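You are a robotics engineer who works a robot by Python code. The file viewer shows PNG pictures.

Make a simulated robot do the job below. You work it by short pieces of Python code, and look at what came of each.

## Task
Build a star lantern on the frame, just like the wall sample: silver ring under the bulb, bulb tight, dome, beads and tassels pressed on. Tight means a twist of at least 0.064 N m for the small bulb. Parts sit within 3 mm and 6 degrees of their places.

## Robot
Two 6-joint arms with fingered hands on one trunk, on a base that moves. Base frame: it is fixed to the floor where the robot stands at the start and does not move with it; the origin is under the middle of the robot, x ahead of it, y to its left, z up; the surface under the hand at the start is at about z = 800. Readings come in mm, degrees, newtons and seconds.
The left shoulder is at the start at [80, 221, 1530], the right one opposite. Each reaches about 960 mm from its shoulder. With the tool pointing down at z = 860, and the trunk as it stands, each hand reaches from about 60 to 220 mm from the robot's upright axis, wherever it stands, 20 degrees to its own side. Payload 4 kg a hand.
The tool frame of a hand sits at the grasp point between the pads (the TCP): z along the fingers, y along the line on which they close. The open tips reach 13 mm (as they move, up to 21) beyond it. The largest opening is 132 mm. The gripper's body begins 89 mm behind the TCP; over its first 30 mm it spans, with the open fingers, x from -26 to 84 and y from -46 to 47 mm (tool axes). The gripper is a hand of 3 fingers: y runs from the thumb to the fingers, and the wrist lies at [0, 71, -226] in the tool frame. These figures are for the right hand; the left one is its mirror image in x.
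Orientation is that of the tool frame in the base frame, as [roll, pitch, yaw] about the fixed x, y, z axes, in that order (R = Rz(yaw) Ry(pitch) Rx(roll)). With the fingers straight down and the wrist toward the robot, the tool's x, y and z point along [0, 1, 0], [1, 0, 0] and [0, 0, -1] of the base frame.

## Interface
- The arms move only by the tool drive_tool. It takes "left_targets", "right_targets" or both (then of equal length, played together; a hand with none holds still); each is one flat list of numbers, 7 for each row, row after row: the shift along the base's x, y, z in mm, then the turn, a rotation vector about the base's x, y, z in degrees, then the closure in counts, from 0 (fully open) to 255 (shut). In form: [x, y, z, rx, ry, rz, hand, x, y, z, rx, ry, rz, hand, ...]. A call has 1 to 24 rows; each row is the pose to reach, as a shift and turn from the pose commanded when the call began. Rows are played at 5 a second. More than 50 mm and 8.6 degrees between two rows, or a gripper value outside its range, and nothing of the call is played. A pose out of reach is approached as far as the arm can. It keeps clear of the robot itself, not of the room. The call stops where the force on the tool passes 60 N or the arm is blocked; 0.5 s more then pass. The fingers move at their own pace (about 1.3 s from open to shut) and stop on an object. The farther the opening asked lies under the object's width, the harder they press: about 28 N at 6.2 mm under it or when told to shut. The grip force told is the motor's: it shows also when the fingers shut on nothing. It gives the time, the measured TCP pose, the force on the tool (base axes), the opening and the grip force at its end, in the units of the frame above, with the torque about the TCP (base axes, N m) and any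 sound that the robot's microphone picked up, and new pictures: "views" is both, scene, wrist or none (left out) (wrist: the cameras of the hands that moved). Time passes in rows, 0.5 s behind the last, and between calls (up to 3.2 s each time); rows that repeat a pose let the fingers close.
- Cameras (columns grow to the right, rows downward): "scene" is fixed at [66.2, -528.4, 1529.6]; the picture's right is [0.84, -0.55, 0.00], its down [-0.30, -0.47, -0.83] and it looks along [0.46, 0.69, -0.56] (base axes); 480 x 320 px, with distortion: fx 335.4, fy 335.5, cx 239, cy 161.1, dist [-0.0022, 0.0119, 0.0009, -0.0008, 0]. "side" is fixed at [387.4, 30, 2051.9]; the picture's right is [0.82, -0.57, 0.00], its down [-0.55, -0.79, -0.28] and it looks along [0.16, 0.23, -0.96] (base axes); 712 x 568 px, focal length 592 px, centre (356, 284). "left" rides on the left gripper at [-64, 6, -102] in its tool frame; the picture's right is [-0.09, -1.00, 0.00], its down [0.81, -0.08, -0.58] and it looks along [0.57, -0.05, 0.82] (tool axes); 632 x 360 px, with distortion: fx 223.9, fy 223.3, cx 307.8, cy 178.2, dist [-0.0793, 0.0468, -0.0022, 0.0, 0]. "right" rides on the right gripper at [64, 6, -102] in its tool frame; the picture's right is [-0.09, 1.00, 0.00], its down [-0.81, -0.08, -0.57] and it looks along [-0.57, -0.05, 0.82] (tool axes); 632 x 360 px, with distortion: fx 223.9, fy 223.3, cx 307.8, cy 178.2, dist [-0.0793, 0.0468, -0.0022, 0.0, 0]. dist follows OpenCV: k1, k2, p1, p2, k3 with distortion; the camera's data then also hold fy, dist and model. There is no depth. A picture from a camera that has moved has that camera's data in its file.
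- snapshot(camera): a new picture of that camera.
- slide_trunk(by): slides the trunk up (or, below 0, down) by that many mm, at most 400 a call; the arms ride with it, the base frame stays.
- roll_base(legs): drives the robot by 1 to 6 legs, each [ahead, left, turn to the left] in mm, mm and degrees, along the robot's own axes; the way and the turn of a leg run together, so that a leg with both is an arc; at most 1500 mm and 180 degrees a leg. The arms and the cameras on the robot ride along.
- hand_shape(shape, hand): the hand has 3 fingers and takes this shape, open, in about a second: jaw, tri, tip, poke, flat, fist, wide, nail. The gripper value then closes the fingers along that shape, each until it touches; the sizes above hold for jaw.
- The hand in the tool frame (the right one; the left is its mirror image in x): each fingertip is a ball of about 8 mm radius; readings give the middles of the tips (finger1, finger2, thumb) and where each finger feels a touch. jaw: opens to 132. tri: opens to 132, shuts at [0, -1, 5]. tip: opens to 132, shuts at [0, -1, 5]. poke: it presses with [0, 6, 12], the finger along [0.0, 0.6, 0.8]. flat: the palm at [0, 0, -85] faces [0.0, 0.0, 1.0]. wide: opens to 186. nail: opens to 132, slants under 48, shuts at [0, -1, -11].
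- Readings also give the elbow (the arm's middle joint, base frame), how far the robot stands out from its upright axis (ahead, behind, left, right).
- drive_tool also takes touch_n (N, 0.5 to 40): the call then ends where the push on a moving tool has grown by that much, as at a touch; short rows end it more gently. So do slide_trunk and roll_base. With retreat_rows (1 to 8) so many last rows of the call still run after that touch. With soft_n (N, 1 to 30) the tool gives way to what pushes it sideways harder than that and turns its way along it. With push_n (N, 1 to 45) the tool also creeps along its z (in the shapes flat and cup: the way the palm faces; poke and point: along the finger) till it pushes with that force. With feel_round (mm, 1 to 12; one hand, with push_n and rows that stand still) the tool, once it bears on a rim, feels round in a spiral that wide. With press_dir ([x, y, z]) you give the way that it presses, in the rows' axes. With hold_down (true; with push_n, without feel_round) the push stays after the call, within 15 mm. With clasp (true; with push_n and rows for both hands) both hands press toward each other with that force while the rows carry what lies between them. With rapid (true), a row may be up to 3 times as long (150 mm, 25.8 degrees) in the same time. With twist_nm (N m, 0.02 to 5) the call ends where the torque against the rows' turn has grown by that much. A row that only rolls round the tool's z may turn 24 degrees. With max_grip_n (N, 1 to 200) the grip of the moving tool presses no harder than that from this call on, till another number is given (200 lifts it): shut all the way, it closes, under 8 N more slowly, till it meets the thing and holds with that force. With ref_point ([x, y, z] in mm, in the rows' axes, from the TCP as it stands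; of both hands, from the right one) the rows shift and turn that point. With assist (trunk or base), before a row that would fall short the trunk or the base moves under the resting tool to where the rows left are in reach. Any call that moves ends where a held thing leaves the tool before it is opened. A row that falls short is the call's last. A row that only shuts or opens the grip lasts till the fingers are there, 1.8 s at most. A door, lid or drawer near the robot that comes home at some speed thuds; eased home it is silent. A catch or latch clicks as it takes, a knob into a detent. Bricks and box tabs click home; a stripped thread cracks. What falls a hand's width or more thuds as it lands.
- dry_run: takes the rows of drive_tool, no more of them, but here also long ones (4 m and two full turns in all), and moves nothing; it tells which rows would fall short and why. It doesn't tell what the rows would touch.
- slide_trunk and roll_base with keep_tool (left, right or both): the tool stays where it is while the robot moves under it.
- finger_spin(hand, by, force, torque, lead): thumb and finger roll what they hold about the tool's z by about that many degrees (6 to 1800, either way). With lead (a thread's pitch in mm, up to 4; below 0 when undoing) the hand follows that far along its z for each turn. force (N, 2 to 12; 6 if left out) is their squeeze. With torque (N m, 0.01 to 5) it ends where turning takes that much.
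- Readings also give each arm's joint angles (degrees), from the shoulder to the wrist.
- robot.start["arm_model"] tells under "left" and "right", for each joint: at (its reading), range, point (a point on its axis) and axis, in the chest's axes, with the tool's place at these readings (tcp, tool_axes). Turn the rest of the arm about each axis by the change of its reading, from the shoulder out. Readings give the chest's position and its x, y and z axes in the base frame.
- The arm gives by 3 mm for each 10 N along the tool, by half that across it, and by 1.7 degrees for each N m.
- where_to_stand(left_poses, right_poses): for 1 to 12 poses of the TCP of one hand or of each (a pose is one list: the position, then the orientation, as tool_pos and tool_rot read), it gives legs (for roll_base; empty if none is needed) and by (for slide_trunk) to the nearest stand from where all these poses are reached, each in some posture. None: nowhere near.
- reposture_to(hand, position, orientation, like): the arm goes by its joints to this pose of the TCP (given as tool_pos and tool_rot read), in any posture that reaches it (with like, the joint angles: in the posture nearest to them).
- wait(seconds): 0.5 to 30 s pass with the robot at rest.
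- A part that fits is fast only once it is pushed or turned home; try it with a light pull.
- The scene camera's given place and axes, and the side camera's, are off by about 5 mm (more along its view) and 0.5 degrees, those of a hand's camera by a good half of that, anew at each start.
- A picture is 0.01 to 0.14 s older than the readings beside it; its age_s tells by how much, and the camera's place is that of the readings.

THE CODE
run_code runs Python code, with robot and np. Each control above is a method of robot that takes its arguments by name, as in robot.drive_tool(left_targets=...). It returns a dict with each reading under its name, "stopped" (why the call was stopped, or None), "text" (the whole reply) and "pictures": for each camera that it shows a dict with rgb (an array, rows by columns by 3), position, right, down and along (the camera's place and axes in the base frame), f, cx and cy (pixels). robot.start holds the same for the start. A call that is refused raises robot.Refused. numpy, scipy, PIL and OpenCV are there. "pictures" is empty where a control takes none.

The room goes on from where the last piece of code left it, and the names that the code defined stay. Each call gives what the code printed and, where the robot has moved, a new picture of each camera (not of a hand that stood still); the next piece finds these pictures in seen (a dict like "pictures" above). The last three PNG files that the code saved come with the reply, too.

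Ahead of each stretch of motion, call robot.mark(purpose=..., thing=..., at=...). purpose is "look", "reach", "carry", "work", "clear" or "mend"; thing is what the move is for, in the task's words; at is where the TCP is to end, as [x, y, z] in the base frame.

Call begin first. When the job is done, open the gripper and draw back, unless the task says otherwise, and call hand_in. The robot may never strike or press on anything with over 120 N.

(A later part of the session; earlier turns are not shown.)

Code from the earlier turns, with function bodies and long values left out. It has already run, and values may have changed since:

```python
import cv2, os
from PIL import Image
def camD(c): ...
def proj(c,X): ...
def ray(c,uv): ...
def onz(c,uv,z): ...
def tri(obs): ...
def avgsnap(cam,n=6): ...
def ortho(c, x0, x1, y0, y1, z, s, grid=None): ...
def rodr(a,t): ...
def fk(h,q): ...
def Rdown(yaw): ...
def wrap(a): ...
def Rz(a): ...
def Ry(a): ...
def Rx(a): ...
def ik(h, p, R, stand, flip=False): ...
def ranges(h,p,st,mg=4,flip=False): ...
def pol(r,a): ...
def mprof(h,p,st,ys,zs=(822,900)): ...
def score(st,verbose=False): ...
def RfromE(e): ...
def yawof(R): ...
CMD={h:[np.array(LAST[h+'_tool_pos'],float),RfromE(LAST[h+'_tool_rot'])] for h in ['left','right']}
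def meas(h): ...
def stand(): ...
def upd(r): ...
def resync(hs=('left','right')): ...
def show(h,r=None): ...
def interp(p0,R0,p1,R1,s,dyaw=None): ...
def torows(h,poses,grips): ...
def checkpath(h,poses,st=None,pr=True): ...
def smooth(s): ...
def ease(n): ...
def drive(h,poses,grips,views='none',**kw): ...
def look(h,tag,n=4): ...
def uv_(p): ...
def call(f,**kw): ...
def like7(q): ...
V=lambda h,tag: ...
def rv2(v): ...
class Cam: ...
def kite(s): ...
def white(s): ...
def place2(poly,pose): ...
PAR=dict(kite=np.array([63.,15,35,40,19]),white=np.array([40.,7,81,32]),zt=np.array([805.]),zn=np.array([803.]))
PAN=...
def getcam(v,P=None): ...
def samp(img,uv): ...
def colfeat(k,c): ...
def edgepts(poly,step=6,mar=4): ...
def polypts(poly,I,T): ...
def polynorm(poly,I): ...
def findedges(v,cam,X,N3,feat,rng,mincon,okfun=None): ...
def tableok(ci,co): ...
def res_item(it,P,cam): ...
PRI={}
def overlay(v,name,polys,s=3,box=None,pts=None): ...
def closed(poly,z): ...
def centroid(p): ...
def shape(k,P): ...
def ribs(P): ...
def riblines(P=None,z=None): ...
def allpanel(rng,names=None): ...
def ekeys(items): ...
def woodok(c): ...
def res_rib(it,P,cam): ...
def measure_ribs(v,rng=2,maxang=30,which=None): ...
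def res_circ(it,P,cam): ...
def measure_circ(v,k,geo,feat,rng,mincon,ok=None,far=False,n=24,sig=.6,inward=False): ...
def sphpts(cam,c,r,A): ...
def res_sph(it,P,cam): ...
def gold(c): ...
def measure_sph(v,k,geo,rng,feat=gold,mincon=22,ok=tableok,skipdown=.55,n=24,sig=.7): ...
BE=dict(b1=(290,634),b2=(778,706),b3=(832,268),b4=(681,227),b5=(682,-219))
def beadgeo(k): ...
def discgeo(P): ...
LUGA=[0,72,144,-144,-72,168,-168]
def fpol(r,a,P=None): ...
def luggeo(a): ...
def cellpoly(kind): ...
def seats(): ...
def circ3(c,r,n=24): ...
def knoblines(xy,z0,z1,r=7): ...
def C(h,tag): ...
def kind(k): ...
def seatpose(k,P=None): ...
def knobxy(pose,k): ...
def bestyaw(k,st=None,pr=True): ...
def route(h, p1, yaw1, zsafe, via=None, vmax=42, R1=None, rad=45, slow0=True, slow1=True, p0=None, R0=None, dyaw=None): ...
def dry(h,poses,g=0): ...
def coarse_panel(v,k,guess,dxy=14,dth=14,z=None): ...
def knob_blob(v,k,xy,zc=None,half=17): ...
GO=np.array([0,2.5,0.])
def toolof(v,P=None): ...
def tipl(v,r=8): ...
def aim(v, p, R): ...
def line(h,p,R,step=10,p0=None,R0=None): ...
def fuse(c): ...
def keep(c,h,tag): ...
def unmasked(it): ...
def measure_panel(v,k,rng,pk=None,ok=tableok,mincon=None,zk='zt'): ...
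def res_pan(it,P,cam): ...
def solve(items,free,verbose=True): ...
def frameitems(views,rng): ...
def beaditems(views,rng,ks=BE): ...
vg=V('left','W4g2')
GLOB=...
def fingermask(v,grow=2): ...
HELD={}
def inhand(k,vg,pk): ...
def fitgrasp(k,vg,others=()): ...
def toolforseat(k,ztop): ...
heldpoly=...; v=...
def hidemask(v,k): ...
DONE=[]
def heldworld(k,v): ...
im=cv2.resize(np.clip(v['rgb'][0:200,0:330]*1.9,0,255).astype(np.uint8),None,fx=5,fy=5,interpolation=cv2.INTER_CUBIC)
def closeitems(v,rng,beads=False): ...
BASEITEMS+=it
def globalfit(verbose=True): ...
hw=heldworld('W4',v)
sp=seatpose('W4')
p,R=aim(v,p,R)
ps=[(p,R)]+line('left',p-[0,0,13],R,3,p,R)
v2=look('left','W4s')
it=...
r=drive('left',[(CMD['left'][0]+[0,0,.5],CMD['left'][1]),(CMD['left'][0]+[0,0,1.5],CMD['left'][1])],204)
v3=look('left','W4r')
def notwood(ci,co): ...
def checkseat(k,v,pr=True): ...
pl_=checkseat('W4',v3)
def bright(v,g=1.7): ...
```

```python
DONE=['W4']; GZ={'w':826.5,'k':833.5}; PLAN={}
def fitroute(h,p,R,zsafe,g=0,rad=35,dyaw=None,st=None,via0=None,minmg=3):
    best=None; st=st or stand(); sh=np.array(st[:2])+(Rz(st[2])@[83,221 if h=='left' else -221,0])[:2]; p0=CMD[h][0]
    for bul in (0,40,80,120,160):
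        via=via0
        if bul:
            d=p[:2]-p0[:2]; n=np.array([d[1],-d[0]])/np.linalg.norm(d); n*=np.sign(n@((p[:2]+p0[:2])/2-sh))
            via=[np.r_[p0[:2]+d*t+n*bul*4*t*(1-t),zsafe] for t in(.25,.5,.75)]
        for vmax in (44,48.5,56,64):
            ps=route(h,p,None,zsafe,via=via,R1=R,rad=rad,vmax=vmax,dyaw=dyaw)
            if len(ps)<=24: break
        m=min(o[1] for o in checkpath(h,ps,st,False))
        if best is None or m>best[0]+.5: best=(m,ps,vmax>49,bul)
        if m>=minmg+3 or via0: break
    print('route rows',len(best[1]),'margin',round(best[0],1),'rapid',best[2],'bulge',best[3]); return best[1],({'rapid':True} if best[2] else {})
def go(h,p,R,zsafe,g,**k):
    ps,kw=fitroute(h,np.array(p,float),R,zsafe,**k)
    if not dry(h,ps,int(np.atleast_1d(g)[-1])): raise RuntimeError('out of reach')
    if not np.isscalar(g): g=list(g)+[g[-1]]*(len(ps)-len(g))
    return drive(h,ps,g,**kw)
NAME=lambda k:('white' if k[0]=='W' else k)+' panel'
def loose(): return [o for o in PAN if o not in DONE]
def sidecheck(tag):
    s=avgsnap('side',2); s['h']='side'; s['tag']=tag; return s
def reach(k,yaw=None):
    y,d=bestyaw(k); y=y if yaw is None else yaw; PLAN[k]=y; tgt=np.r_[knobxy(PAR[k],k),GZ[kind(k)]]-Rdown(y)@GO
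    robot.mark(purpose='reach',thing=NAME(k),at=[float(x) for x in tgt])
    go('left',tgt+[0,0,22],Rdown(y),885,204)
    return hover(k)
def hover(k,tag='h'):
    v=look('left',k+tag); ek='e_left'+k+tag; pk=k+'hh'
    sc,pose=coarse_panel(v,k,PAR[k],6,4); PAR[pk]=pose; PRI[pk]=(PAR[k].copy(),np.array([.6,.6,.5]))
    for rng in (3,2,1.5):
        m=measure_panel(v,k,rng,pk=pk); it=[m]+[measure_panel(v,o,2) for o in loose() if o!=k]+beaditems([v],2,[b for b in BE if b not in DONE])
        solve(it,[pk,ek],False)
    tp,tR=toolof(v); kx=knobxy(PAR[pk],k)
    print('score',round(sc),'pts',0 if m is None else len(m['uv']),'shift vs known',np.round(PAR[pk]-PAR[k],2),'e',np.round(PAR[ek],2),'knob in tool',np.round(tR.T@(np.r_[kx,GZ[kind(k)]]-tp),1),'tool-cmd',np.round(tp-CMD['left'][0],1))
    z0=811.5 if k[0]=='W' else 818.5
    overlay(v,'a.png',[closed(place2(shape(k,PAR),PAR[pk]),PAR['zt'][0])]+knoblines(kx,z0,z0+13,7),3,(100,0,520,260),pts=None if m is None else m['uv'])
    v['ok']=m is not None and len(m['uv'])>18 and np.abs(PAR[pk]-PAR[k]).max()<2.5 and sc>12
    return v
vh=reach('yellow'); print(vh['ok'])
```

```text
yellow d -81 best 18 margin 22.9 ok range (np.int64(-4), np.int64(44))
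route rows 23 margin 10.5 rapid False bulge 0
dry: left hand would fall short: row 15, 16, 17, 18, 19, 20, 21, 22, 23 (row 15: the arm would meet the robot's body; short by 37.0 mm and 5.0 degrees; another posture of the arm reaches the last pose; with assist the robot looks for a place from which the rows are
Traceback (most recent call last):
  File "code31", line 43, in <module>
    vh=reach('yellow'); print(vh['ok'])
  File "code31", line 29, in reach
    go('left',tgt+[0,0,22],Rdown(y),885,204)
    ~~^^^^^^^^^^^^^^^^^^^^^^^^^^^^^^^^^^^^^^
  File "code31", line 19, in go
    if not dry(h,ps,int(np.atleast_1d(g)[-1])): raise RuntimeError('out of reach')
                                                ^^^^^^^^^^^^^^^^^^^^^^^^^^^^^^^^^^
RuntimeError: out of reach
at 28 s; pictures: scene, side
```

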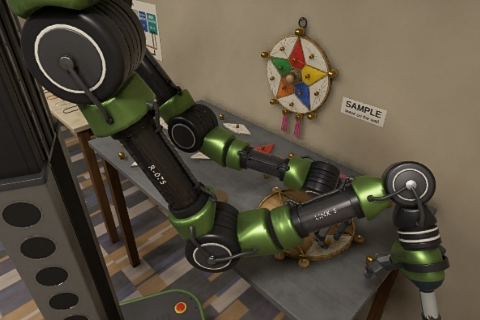

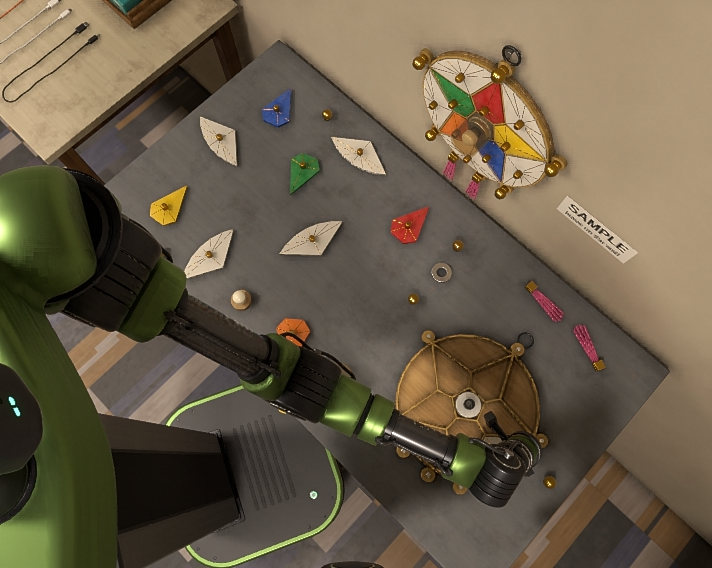

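```python
def dryq(h,poses,g=0):
    t=robot.dry_run(**{h+'_targets':torows(h,poses,[g]*len(poses))})['text'].split('\n')[0]; return t.startswith('every row'),t
def fitroute(h,p,R,zsafe,g=0,rad=35,dyaw=None,st=None,via0=None,minmg=3,buls=(0,40,80,120,160)):
    best=None; st=st or stand(); sh=np.array(st[:2])+(Rz(st[2])@[83,221 if h=='left' else -221,0])[:2]; p0=CMD[h][0]
    for bul in buls:
        via=via0
        if bul:
            d=p[:2]-p0[:2]; n=np.array([d[1],-d[0]])/np.linalg.norm(d); n*=np.sign(n@((p[:2]+p0[:2])/2-sh))
            via=[np.r_[p0[:2]+d*t+n*bul*4*t*(1-t),zsafe] for t in(.25,.5,.75)]
        for vmax in (44,48.5,56,64):
            ps=route(h,p,None,zsafe,via=via,R1=R,rad=rad,vmax=vmax,dyaw=dyaw)
            if len(ps)<=24: break
        m=min(o[1] for o in checkpath(h,ps,st,False)); ok,t=dryq(h,ps,g)
        if not ok: m-=100; print(bul,t[:170])
        if best is None or m>best[0]+.5: best=(m,ps,vmax>49,bul)
        if m>=minmg+3 or via0: break
    print('route rows',len(best[1]),'margin',round(best[0],1),'rapid',best[2],'bulge',best[3])
    if best[0]<-20: raise RuntimeError('out of reach')
    return best[1],({'rapid':True} if best[2] else {})
def go(h,p,R,zsafe,g,touch=None,**k):
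    ps,kw=fitroute(h,np.array(p,float),R,zsafe,g=int(np.atleast_1d(g)[-1]),**k)
    if not np.isscalar(g): g=(list(g)+[g[-1]]*len(ps))[:len(ps)]
    return drive(h,ps,g,**kw)
for nm,xy,z,ys_ in [('yellow',knobxy(PAR['yellow'],'yellow'),833,(0,18,40)),('W5',PAR['W5'][:2],826,(-20,0,20,40)),('b1',PAR['b1'],821,(0,20,40,60)),('bulb',(376,444),838,(-60,-40,-20,0,20)),('orange',PAR['orange'][:2],833,(-50,-38,-28)),('dome',(455,179),845,(-110,-90,-70))]:
    for y in ys_:
        W=[((632,-127,885),-96),((660,250,885),-60),((xy[0]+150,xy[1],885),y),((xy[0],xy[1],885),y),((xy[0],xy[1],z),y)]
        ok,t=dryq('left',[(np.array(p,float),Rdown(a)) for p,a in W],204); q=ik('left',[xy[0],xy[1],z],Rdown(y),stand())
        print(nm,y,ok,np.round(q[0]),np.round(q[2]),'' if ok else t[28:130])
```

```text
yellow 0 True [  88.  -14.  114.  -13.  -62. -160.] [ 246.  325. 1037.] 
yellow 18 True [  84.  -13.  113.  -26.  -69. -138.] [ 246.  336. 1036.] 
yellow 40 True [  81.   -9.  110.  -36.  -82. -116.] [ 253.  356. 1034.] 
W5 -20 False [  71.  -36.  127.  -11.  -52. -162.] [ 157.  220. 1084.] row 4, 5 (row 4: the arm would meet the robot's body; short by 104.0 mm and 0.0 degrees; another postu
W5 0 False [  63.  -34.  126.  -29.  -63. -132.] [ 143.  245. 1078.] row 4, 5 (row 4: the arm would meet the robot's body; short by 81.0 mm and 0.0 degrees; the last pose 
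W5 20 False [  59.  -31.  124.  -37.  -78. -110.] [ 147.  268. 1069.] row 4, 5 (row 4: the arm would meet the robot's body; short by 56.0 mm and 0.0 degrees; the last pose 
W5 40 False [ 57. -27. 122. -40. -93. -95.] [ 161.  287. 1058.] row 5 (row 5: the arm would meet the robot's body; short by 52.0 mm and 0.0 degrees; the last pose is 
b1 0 True [  98.  -30.  123.   -6.  -53. -171.] [ 244.  227. 1065.] 
b1 20 True [  91.  -28.  122.  -24.  -61. -141.] [ 229.  239. 1061.] 
b1 40 True [  87.  -25.  120.  -35.  -74. -118.] [ 223.  259. 1055.] 
b1 60 True [  85.  -22.  118.  -39.  -89. -101.] [ 226.  282. 1047.] 
bulb -60 False [ 45. -52. 134.   0. -42. 179.] [  27.  240. 1150.] row 3, 4, 5 (row 3: the arm would meet the robot's body; short by 35.0 mm and 0.0 degrees; no clear po
bulb -40 False [  25.  -51.  133.  -31.  -54. -128.] [1.000e+00 3.330e+02 1.143e+03] row 3, 4, 5 (row 3: the arm would meet the robot's body; short by 11.0 mm and 1.0 degrees; no clear po
bulb -20 False [  15.  -47.  133.  -39.  -74. -102.] [  14.  379. 1127.] row 4, 5 (row 4: the arm would meet the robot's body; short by 127.0 mm and 0.0 degrees; no clear post
bulb 0 False [ 13. -43. 131. -40. -90. -87.] [  35.  388. 1109.] row 4, 5 (row 4: the arm would meet the robot's body; short by 97.0 mm and 0.0 degrees; the last pose 
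bulb 20 False [  15.  -39.  130.  -38. -104.  -75.] [  57.  379. 1094.] row 3, 4, 5 (row 3: joint 5 at its end (1 is at the shoulder); short by 10.0 mm and 4.0 degrees; the l
orange -50 True [-32. -36. 128. -40. -89. -94.] [ 133.  516. 1084.] 
orange -38 True [-32. -33. 127. -40. -98. -85.] [ 142.  505. 1076.] 
orange -28 True [ -31.  -31.  126.  -39. -105.  -79.] [ 149.  495. 1070.] 
dome -110 True [ -39.  -26.  124.  -23.  -66. -142.] [ 188.  482. 1055.] 
dome -90 True [ -43.  -23.  122.  -34.  -78. -121.] [ 205.  472. 1049.] 
dome -70 True [ -45.  -19.  120.  -39.  -92. -104.] [ 220.  454. 1043.]
at 28 s; pictures: scene, side
```

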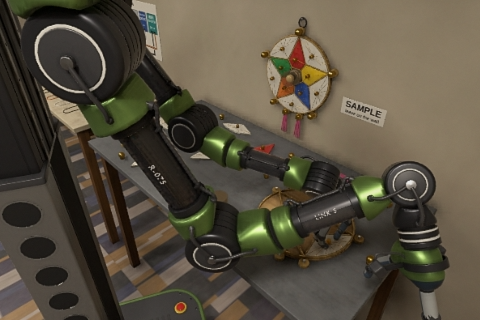

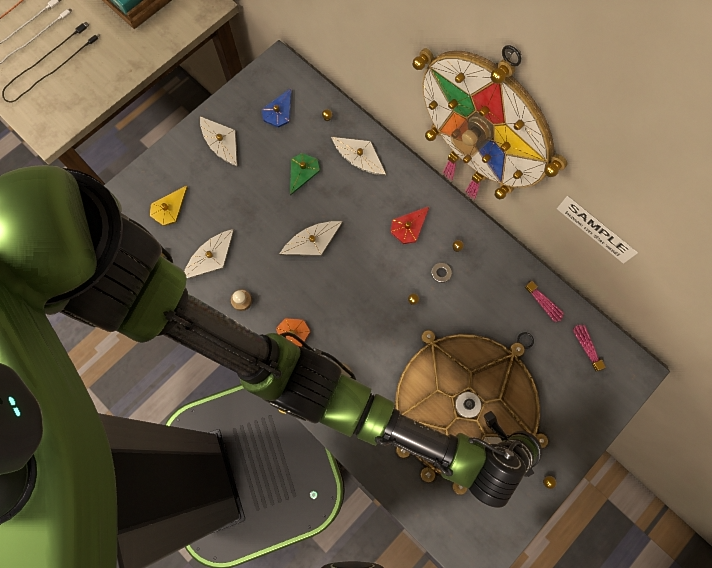

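```python
vh=reach('yellow'); print(vh['ok'])
```

```text
yellow d -81 best 18 margin 22.9 ok range (np.int64(-4), np.int64(44))
0 left hand would fall short: row 15, 16, 17, 18, 19, 20, 21, 22, 23 (row 15: the arm would meet the robot's body; short by 37.0 mm and 5.0 degrees; another posture of the 
40 left hand would fall short: row 15, 16, 17, 18, 19, 20, 21, 22, 23 (row 15: the arm would meet the robot's body; short by 43.0 mm and 5.0 degrees; another posture of the 
80 left hand would fall short: row 15, 16, 17, 18, 19, 20, 21, 22, 23 (row 15: the arm would meet the robot's body; short by 45.0 mm and 5.0 degrees; another posture of the 
route rows 24 margin 19.3 rapid False bulge 120
t 33.5 stop: None | left pos [346.2, 727.1, 856.1] rot [180.0, -0.3, 18.0] meas-cmd [-1.3  1.5  0.6] [ 0.09 -0.29 -0.  ] F [0.3, -0.3, 0.0] T [0.0, 0.01, -0.01] w 27.8 gf 0.0 q [84.7, -11.8, 0.0, 115.8, -24.4, -72.1, -140.7] chest 1410.6
   extra {"left joints allow a turn about the tool's z of": [20.0, -70.0]}
score 65 pts 40 shift vs known [-0.09  0.31 -0.06] e [-0.36  0.41  0.16 -0.02  0.02  0.02] knob in tool [ 0.4  4.8 23. ] tool-cmd [-1.3  2.3  1. ]
True
at 34 s; pictures: scene, left, side, a.png
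```

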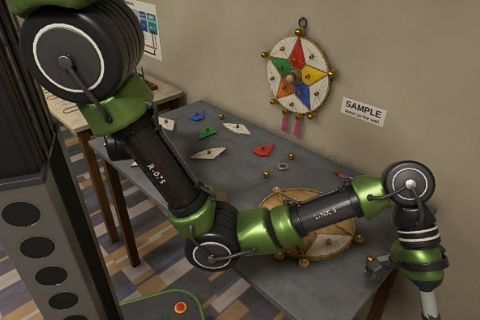

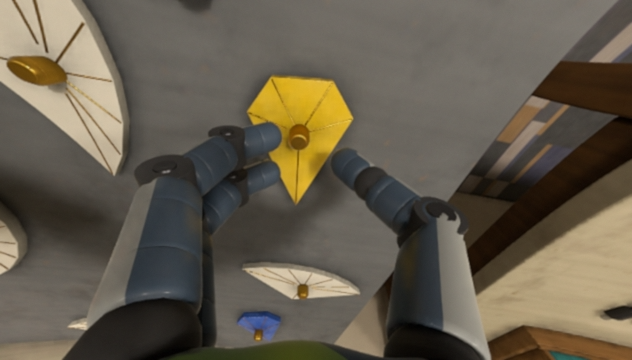

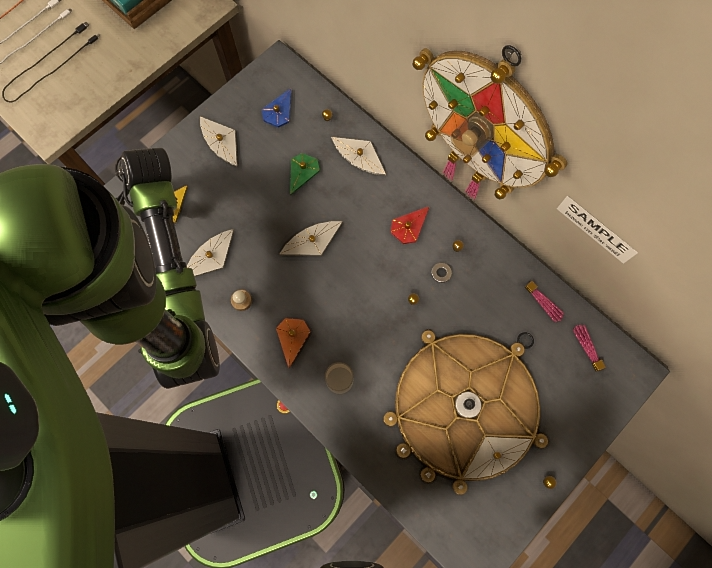

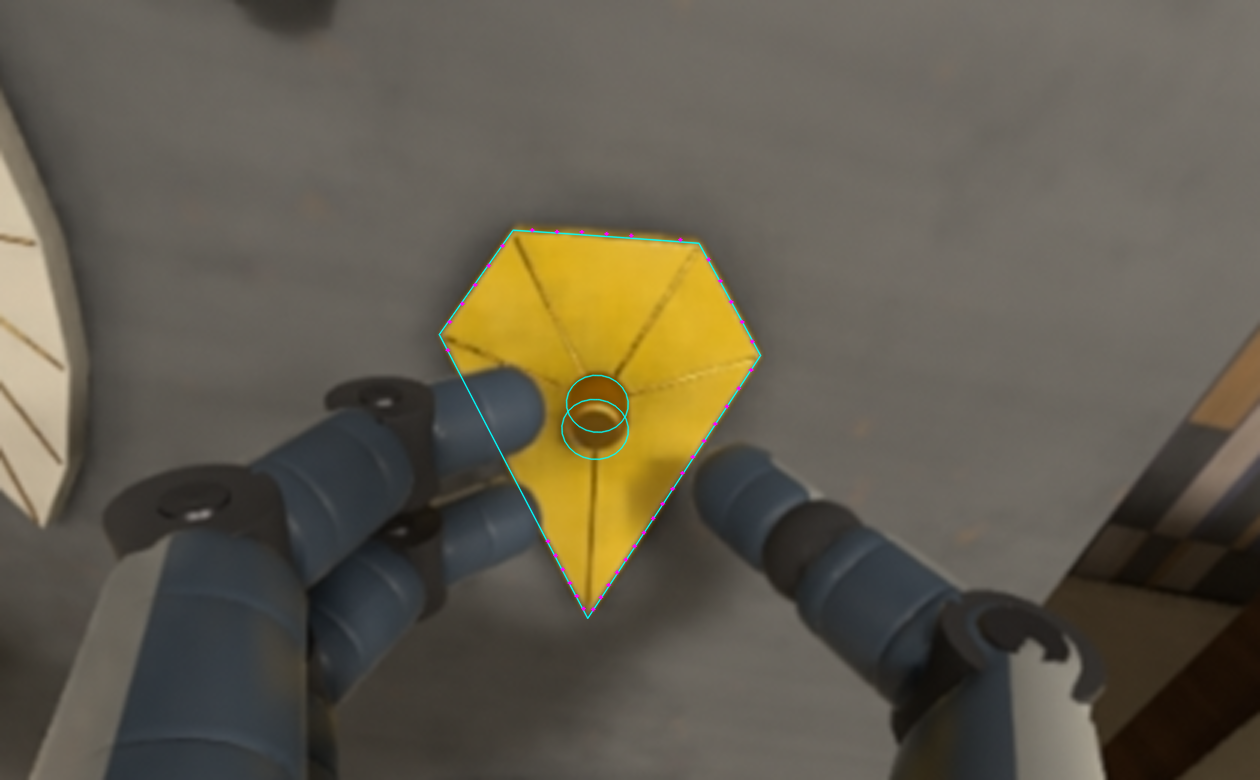

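```python
GO=np.array([-.3,3.2,0]); GZ['k']=832.5
def vsync(v):
    tp,tR=toolof(v); CMD[v['h']]=[tp.copy(),tR.copy()]
def grasp(k,vh):
    y=PLAN[k]; kx=knobxy(PAR[k+'hh'],k); vsync(vh); p=np.r_[kx,GZ[kind(k)]]-Rdown(y)@GO; R=Rdown(y)
    p0=CMD['left'][0]; ps=[(np.r_[p0[:2]+(p[:2]-p0[:2])*a,p0[2]+(p[2]-p0[2])*b],R) for a,b in((.8,.25),(1,.6),(1,.88),(1,1))]
    r=drive('left',ps,204,touch_n=3)
    if r['stopped']: return None
    r=drive('left',[(p,R)]*3,255,max_grip_n=12)
    if r['left_grasp_force']<9: r=drive('left',[(p,R)]*2,255)
    vg=look('left',k+'g'); PAR[k]=PAR[k+'hh'].copy(); it=fitgrasp(k,vg,[o for o in loose() if o!=k])
    tt=r.get('left_touch') or []; vg['ok']=sum(t is not None for t in tt)==3 and 4<r['left_grip_width']<10 and it[0] is not None
    return vg
def carry(k,vg,**kw):
    vsync(vg); p,R=toolforseat(k,PAR['zr'][0]+15)
    robot.mark(purpose='carry',thing=NAME(k),at=[float(p[0]),float(p[1]),float(p[2]-14)])
    r=go('left',p,R,895,255,rad=30,**kw); return atcell(k,'p')
def atcell(k,tag):
    v=look('left',k+tag); hidemask(v,k); ek='e_left'+k+tag
    for rng in (5,3,2): it=closeitems(v,rng); solve(it,[ek],rng==2)
    v['it']=it; hw=heldworld(k,v); sp=seatpose(k); print([(i['k'],len(i['uv'])) for i in it],'held-seat',np.round([hw[0]-sp[0],hw[1]-sp[1],hw[2]-PAR['zr'][0],wrap(hw[3]-sp[2])],2),'tool-cmd',np.round(toolof(v)[0]-CMD['left'][0],1))
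    overlay(bright(v,1.4),'a.png',[heldpoly(k,v)]+riblines()+[circ3(*luggeo(a)(PAR)) for a in LUGA]+[circ3(*discgeo(PAR))],3,(0,0,632,300),pts=np.concatenate([i['uv'] for i in it]))
    return v
vg=grasp('yellow',vh); print(vg['ok'])
if vg['ok']: vp=carry('yellow',vg)
```

```text
t 35.0 stop: None | left pos [348.5, 725.1, 831.2] rot [179.7, 0.1, 18.3] meas-cmd [ 1.  -1.6 -1.3] [-0.32  0.    0.3 ] F [-0.8, 0.2, 0.3] T [0.0, 0.01, 0.03] w 27.8 gf 0.1 q [84.2, -12.1, 0.0, 112.0, -25.6, -69.2, -138.2] chest 1410.6
   extra {"left joints allow a turn about the tool's z of": [20.0, -70.0]}
t 36.8 stop: None | left pos [348.4, 725.1, 831.4] rot [179.7, 0.1, 18.3] meas-cmd [ 0.9 -1.6 -1.1] [-0.32  0.    0.3 ] F [-0.3, -0.1, -0.7] T [0.0, 0.0, -0.02] w 5.7 gf 12.0 q [84.2, -12.0, 0.0, 112.0, -25.6, -69.3, -138.2] chest 1410.6
   extra {'left_mean force': [0.09, 0.02, 0.12], 'left_touch': [[-5.9, 5.5, 4.2], [5.7, 5.3, 3.9], [0.1, -4.1, 2.9]], 'right_mean force': [0.02, 0.04, 0.08], "left joints allow a turn about the tool's z of": [20.0, -70.0]}
yellowg [353.48 726.5   19.86] +- [0.35 0.28 0.19]
e_leftyellowg [ 0.25  0.35 -0.03  0.07 -0.01  0.02] +- [0.4  0.36 0.28 0.05 0.07 0.07]
rms 0.34 n 126
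in hand [ 5.65  1.63 22.66] yaw rel 1.54
True
0 left hand would fall short: row 6, 7, 8, 9, 10, 11, 12, 13, 14, 15, 16, 17, 18, 19, 20, 21, 22, 23 (row 6: the arm would meet the robot's body; short by 33.0 mm and 3.0 d
40 left hand would fall short: row 6, 7, 8, 9, 10, 11, 12, 13, 14, 15, 16, 17, 18, 19, 20, 21, 22, 23 (row 6: the arm would meet the robot's body; short by 22.0 mm and 2.0 d
route rows 23 margin 10.6 rapid False bulge 80
t 42.2 stop: None | left pos [675.1, -73.4, 851.5] rot [179.9, 0.1, -62.5] meas-cmd [-0.1 -0.9 -2.2] [ 0.08 -0.13 -0.05] F [-0.5, -0.1, -1.0] T [0.02, 0.02, 0.01] w 6.4 gf 11.9 q [-38.9, 36.9, 0.0, 50.3, -39.9, -82.2, -94.7] chest 1410.2
   extra {'left_touch': [[-6.3, 6.1, 3.7], [7.3, 6.0, 4.2], [-0.2, -3.5, 3.6]], "left joints allow a turn about the tool's z of": [70.0, -30.0]}
e_leftyellowp [-0.12  0.21  0.12 -0.    0.01 -0.03] +- [0.21 0.22 0.16 0.08 0.06 0.05]
rms 0.33 n 114
[('rib', 56), ('disc', 13), ('lug', 13), ('lug', 13), ('lug', 13)] held-seat [-0.27 -0.74 12.92 -0.1 ] tool-cmd [-0.3 -0.8 -2.1]
at 42 s; pictures: scene, left, side, a.png
```

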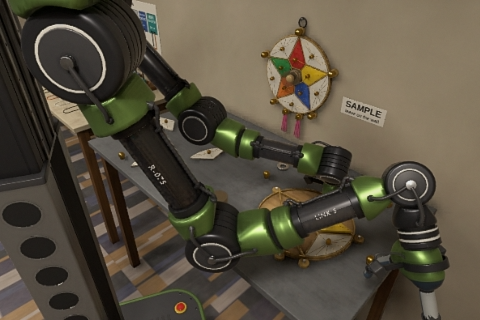

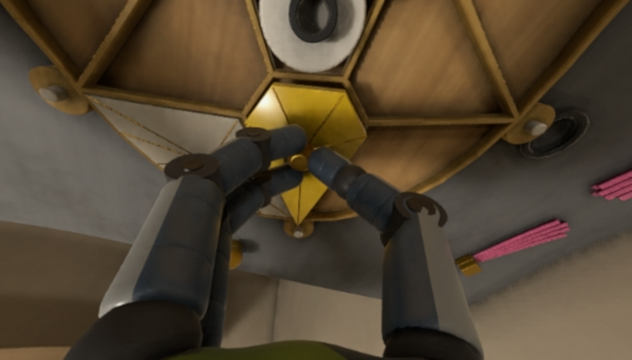

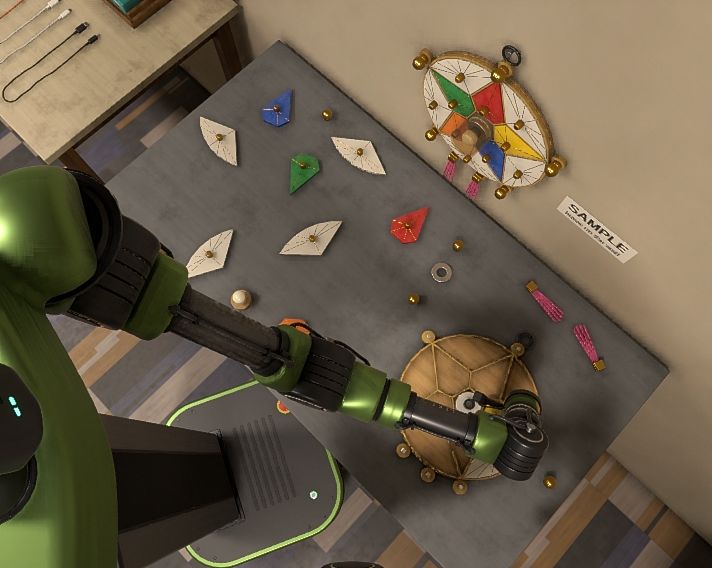

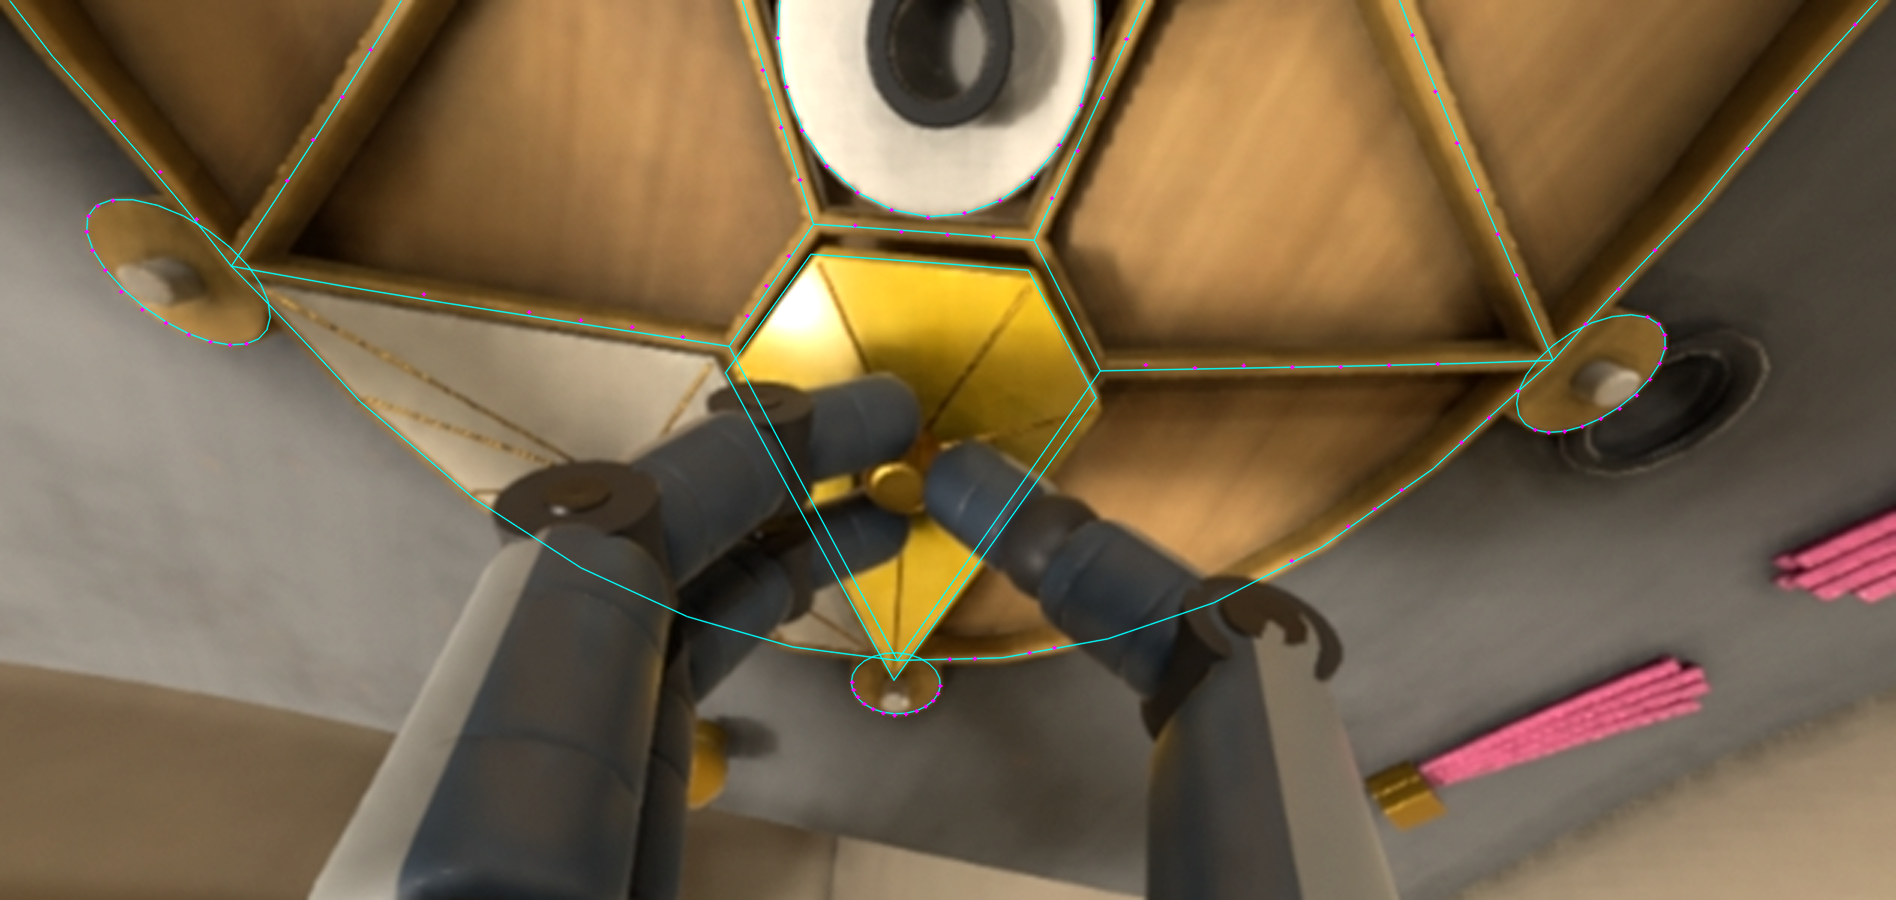

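```python
def selfeat(pr):
    n=len(pr); cin=pr[max(0,n//2-22):max(3,n//2-12)].mean(0); L=np.log(pr+12); Lc=np.log(cin+12); d=L-Lc; m=d.mean(1,keepdims=True)
    return -100*np.sqrt(((d-m)**2).sum(1)*3+m[:,0]**2)
def measure_any(v,k,pk,rng,mask=None):
    cam=getcam(v); q=PAR[pk]; poly=place2(shape(k,PAR),q); I,T=edgepts(poly,3.5,3); X=np.c_[polypts(poly,I,T),np.full(len(I),q[3])]; N=np.c_[polynorm(poly,I),np.zeros(len(I))]
    e=findedges(v,cam,X,N,selfeat,rng,16); i=e[:,0].astype(int)
    if len(i)<6: return None
    w=np.maximum(0,((cam.proj(X[i]-[0,0,8])-cam.proj(X[i]))*e[:,3:5]).sum(1)); w_=np.where(w<2.5,w,np.maximum(0,5-w))
    it=dict(v=v,k=k,pk=pk,I=I[i],T=T[i],w=w_,sig=np.where(w>.5,1.2,.6),uv=e[:,1:3],n=e[:,3:5],type='pan',fn=res_pan)
    if v['h'] not in('left','right'): return it
    m0=v.get('mask'); v['mask']=fingermask(v,3) if mask is None else mask; it=unmasked(it); v['mask']=m0 if m0 is not None else v['mask']; return it
def refit_held(k,v):
    hw=heldworld(k,v); pk=k+'held'; PAR[pk]=np.r_[hw[:2],hw[3],hw[2]]; PRI[pk]=(PAR[pk].copy(),np.array([2,2,2,.35]))
    for rng in (4,2.5,1.5): m=measure_any(v,k,pk,rng); solve([m],[pk],False)
    print('in-hand change',np.round(PAR[pk]-PRI[pk][0],2),'pts',len(m['uv']),'res',np.round(np.std(res_pan(m,PAR,getcam(v))),2)); inhand(k,v,pk); return m
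def atcell(k,tag,v=None):
    v=v or look('left',k+tag); hidemask(v,k); ek='e_left'+k+tag
    for rng in (5,3,2): it=closeitems(v,rng); solve(it,[ek],rng==2 and ['none'])
    m=refit_held(k,v)
    v['it']=it; hw=heldworld(k,v); sp=seatpose(k); v['err']=np.array([hw[0]-sp[0],hw[1]-sp[1],hw[2]-PAR['zr'][0],wrap(hw[3]-sp[2])])
    print([(i['k'],len(i['uv'])) for i in it],'held-seat',np.round(v['err'],2),'tool-cmd',np.round(toolof(v)[0]-CMD['left'][0],1))
    overlay(bright(v,1.4),'a.png',[heldpoly(k,v)]+riblines()+[circ3(*luggeo(a)(PAR)) for a in LUGA]+[circ3(*discgeo(PAR))],3,(60,0,572,280),pts=np.concatenate([i['uv'] for i in it+[m]]))
    return v
vp=atcell('yellow','p',vp)
```

```text
rms 0.33 n 114
in-hand change [ 0.62  0.92 -0.03  0.41] pts 39 res 1.08
in hand [ 5.12  0.66 22.25] yaw rel 1.51
[('rib', 56), ('disc', 13), ('lug', 13), ('lug', 13), ('lug', 13)] held-seat [ 0.35  0.18 13.34 -0.13] tool-cmd [-0.3 -0.8 -2.1]
at 42 s; pictures: a.png
```

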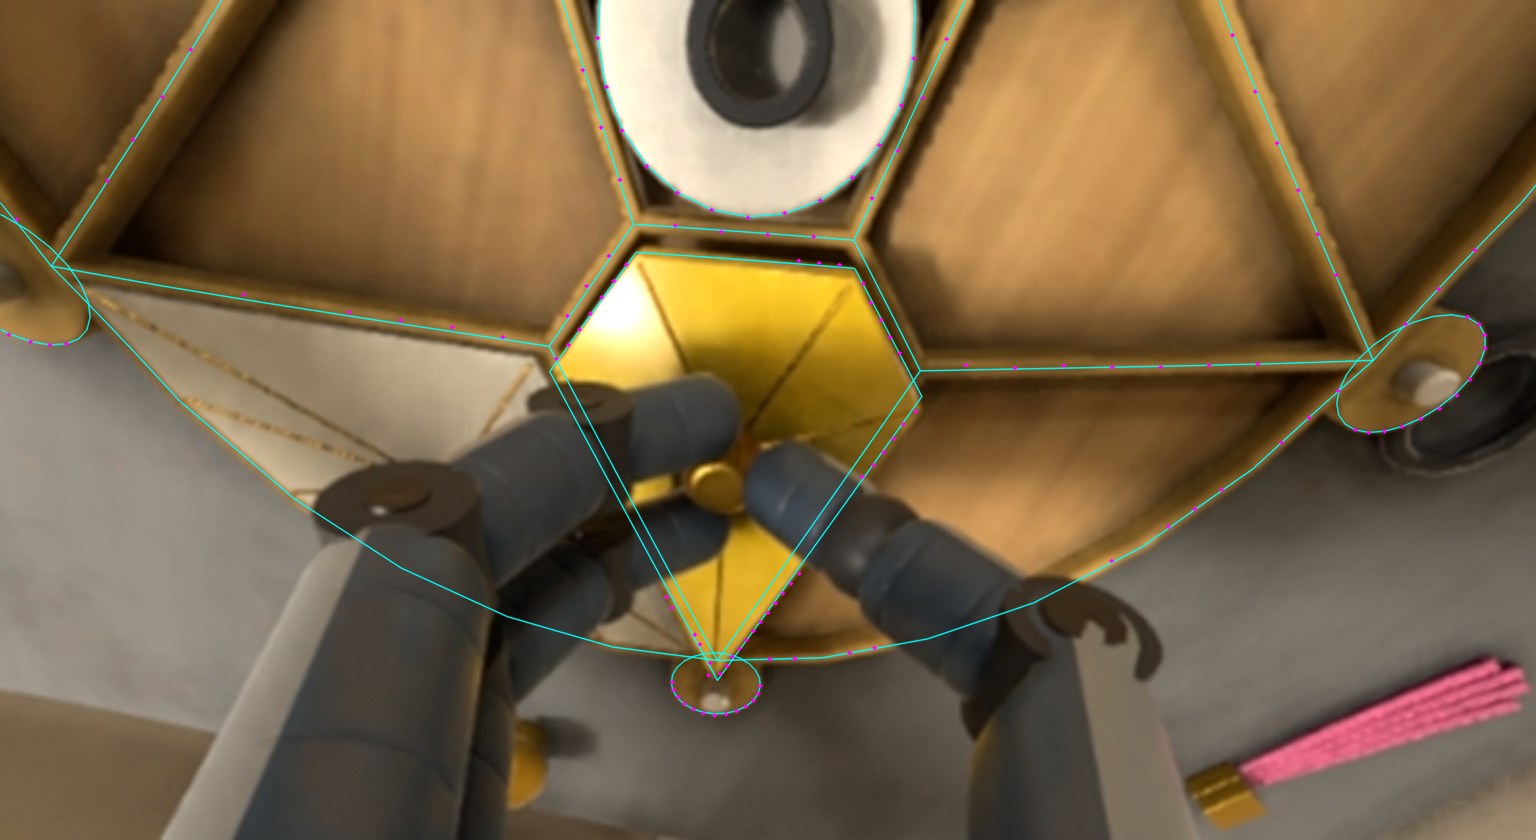

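```python
def insert(k,vp):
    vsync(vp); p,R=toolforseat(k,PAR['zr'][0]+9.5); ps=[(p,R)]+line('left',p-[0,0,11.5],R,3,p,R)
    r=drive('left',ps,255,touch_n=2.5)
    v=atcell(k,'s'); v['ok']=bool(r['stopped']) and v['err'][2]<2.6
    return v
def release(k,vs):
    robot.mark(purpose='clear',thing=NAME(k),at=[float(x) for x in CMD['left'][0]+[0,0,1]])
    r=drive('left',[(CMD['left'][0]+[0,0,.8],CMD['left'][1])],204); DONE.append(k)
    v=look('left',k+'r'); ek='e_left'+k+'r'; pk=k+'s'
    for rng in (4,2): solve(closeitems(v,rng),[ek],False)
    PAR[pk]=np.r_[seatpose(k),PAR['zr'][0]+1]; PRI[pk]=(PAR[pk].copy(),np.array([3,3,3,2.]))
    for rng in (3,2,1.5): m=measure_any(v,k,pk,rng); solve([m],[pk],False)
    d=PAR[pk]-np.r_[seatpose(k),PAR['zr'][0]]; print(k,'SEAT error xy,yaw, top over ribs',np.round(d,2),len(m['uv'])); vsync(v)
    overlay(bright(v,1.4),'b.png',[],3,(100,20,520,250)); v['ok']=np.abs(d[:3]).max()<2 and d[3]<2.6; return v
vs=insert('yellow',vp); print(vs['ok'])
if vs['ok']:
    vr=release('yellow',vs)
    if vr['ok']: vh=reach('blue'); print(vh['ok'])
```

```text
t 44.0 stop: stopped in row 5 (left hand): the force on the tool changed by as much as was asked; the commanded pose now lies on the row's line, as far along as the tool got | left pos [675.6, -72.9, 839.7] rot [179.9, 0.1, -62.5] meas-cmd [0. 0. 0.] [0. 0. 0.] F [0.5, 0.3, 0.4] T [0.0, 0.04, 0.03] w 6.7 gf 11.9 q [-38.9, 37.6, 0.0, 47.1, -40.1, -80.4, -93.1] chest 1410.2
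   extra {'left_touch': [[-6.3, 4.9, 4.4], [7.3, 5.1, 4.1], [0.9, -2.9, 3.2]], "left joints allow a turn about the tool's z of": [70.0, -30.0], 'stopped in row 5 (left hand)': "the force on the tool changed by as much as was asked; the commanded pose now lies on the row's line, as far along as the tool got"}
rms 0.38 n 113
in-hand change [-0.41 -0.58 -0.    1.  ] pts 45 res 0.96
in hand [ 5.44  1.29 21.25] yaw rel 1.51
[('rib', 58), ('disc', 13), ('lug', 13), ('lug', 10), ('lug', 13)] held-seat [ 0.25 -0.68  3.   -0.13] tool-cmd [-0.5 -0.7  0.6]
False
at 44 s; pictures: scene, left, side, a.png
```

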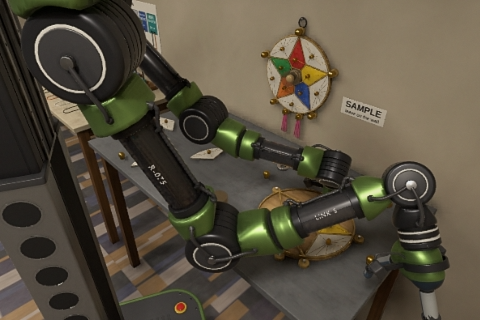

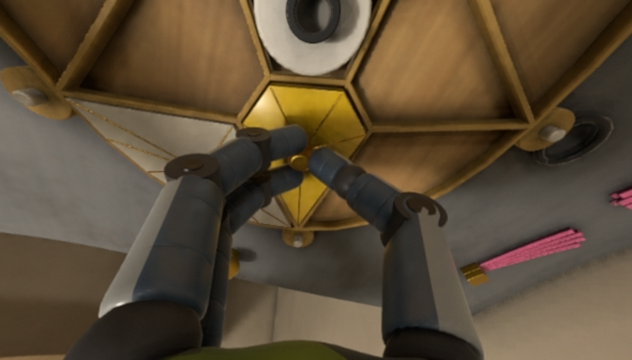

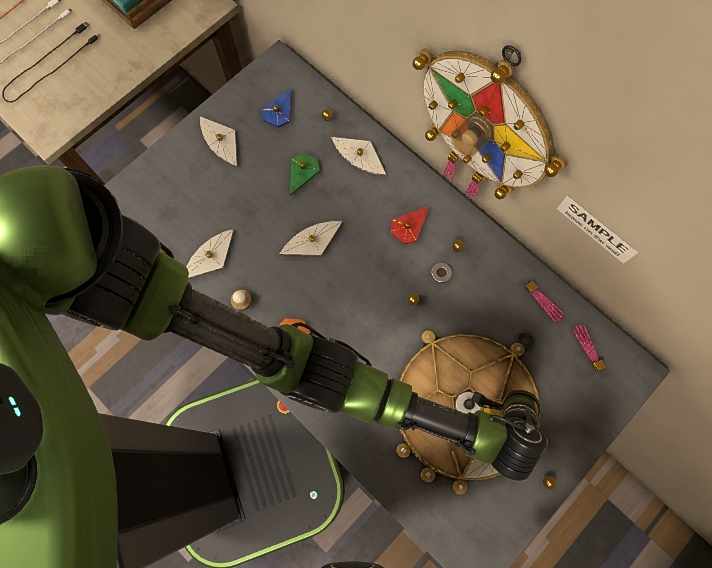

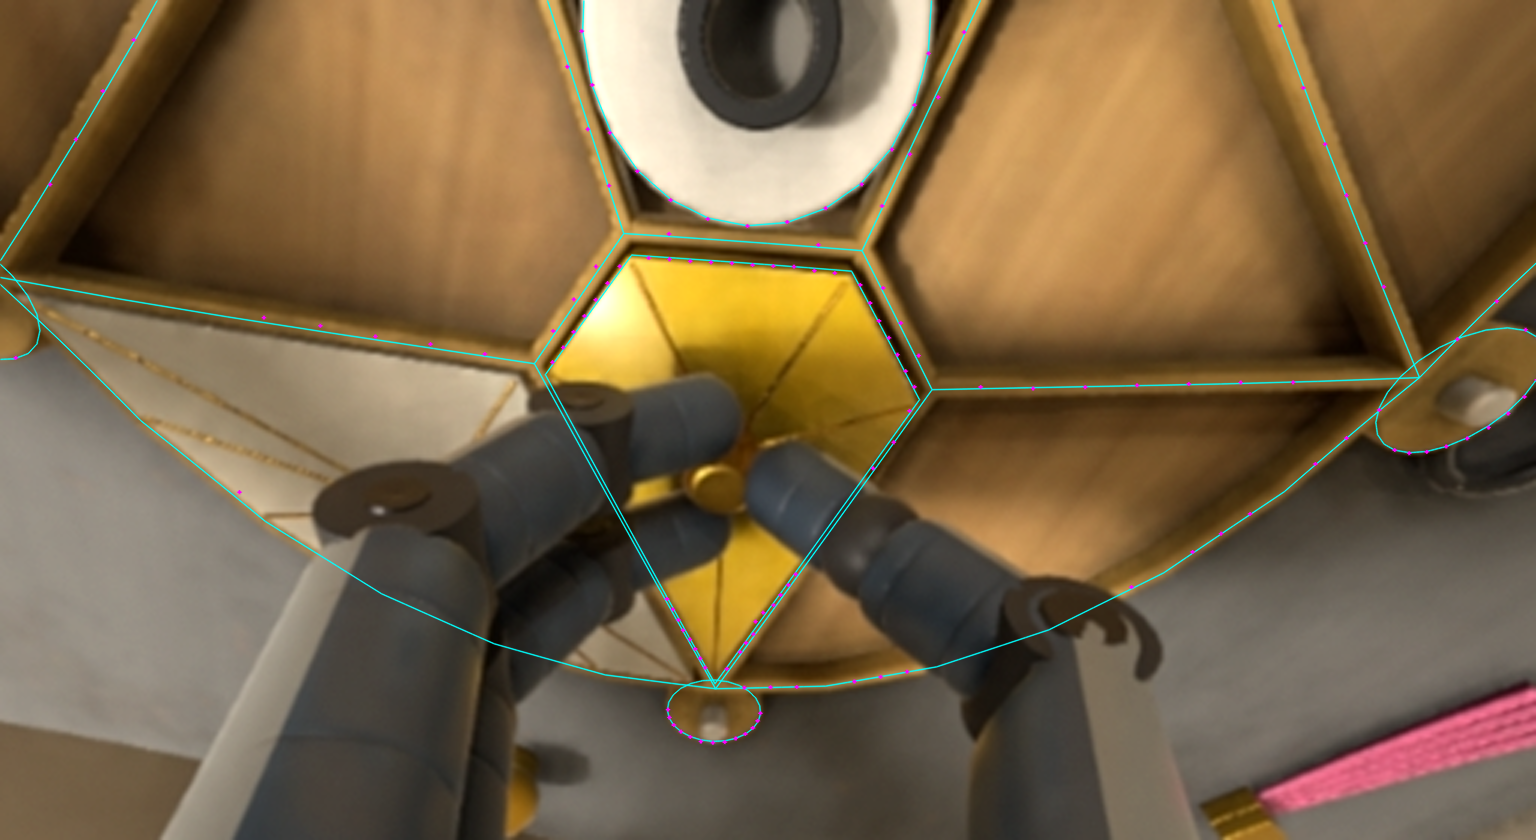

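```python
vr=release('yellow',vs)
if PAR['yellows'][3]-PAR['zr'][0]<3.2: vh=reach('blue'); print(vh['ok'])
```

```text
t 45.2 stop: None | left pos [674.7, -73.8, 840.6] rot [179.9, 0.1, -62.5] meas-cmd [-0.9 -0.9  0.1] [0. 0. 0.] F [0.1, 0.4, -0.9] T [0.0, -0.01, 0.02] w 26.0 gf 0.1 q [-39.0, 37.5, 0.0, 47.4, -40.2, -80.5, -93.2] chest 1410.2
   extra {"left joints allow a turn about the tool's z of": [70.0, -30.0]}
yellow SEAT error xy,yaw, top over ribs [-0.16 -0.3  -0.1   3.22] 53
at 45 s; pictures: scene, left, side, b.png
```

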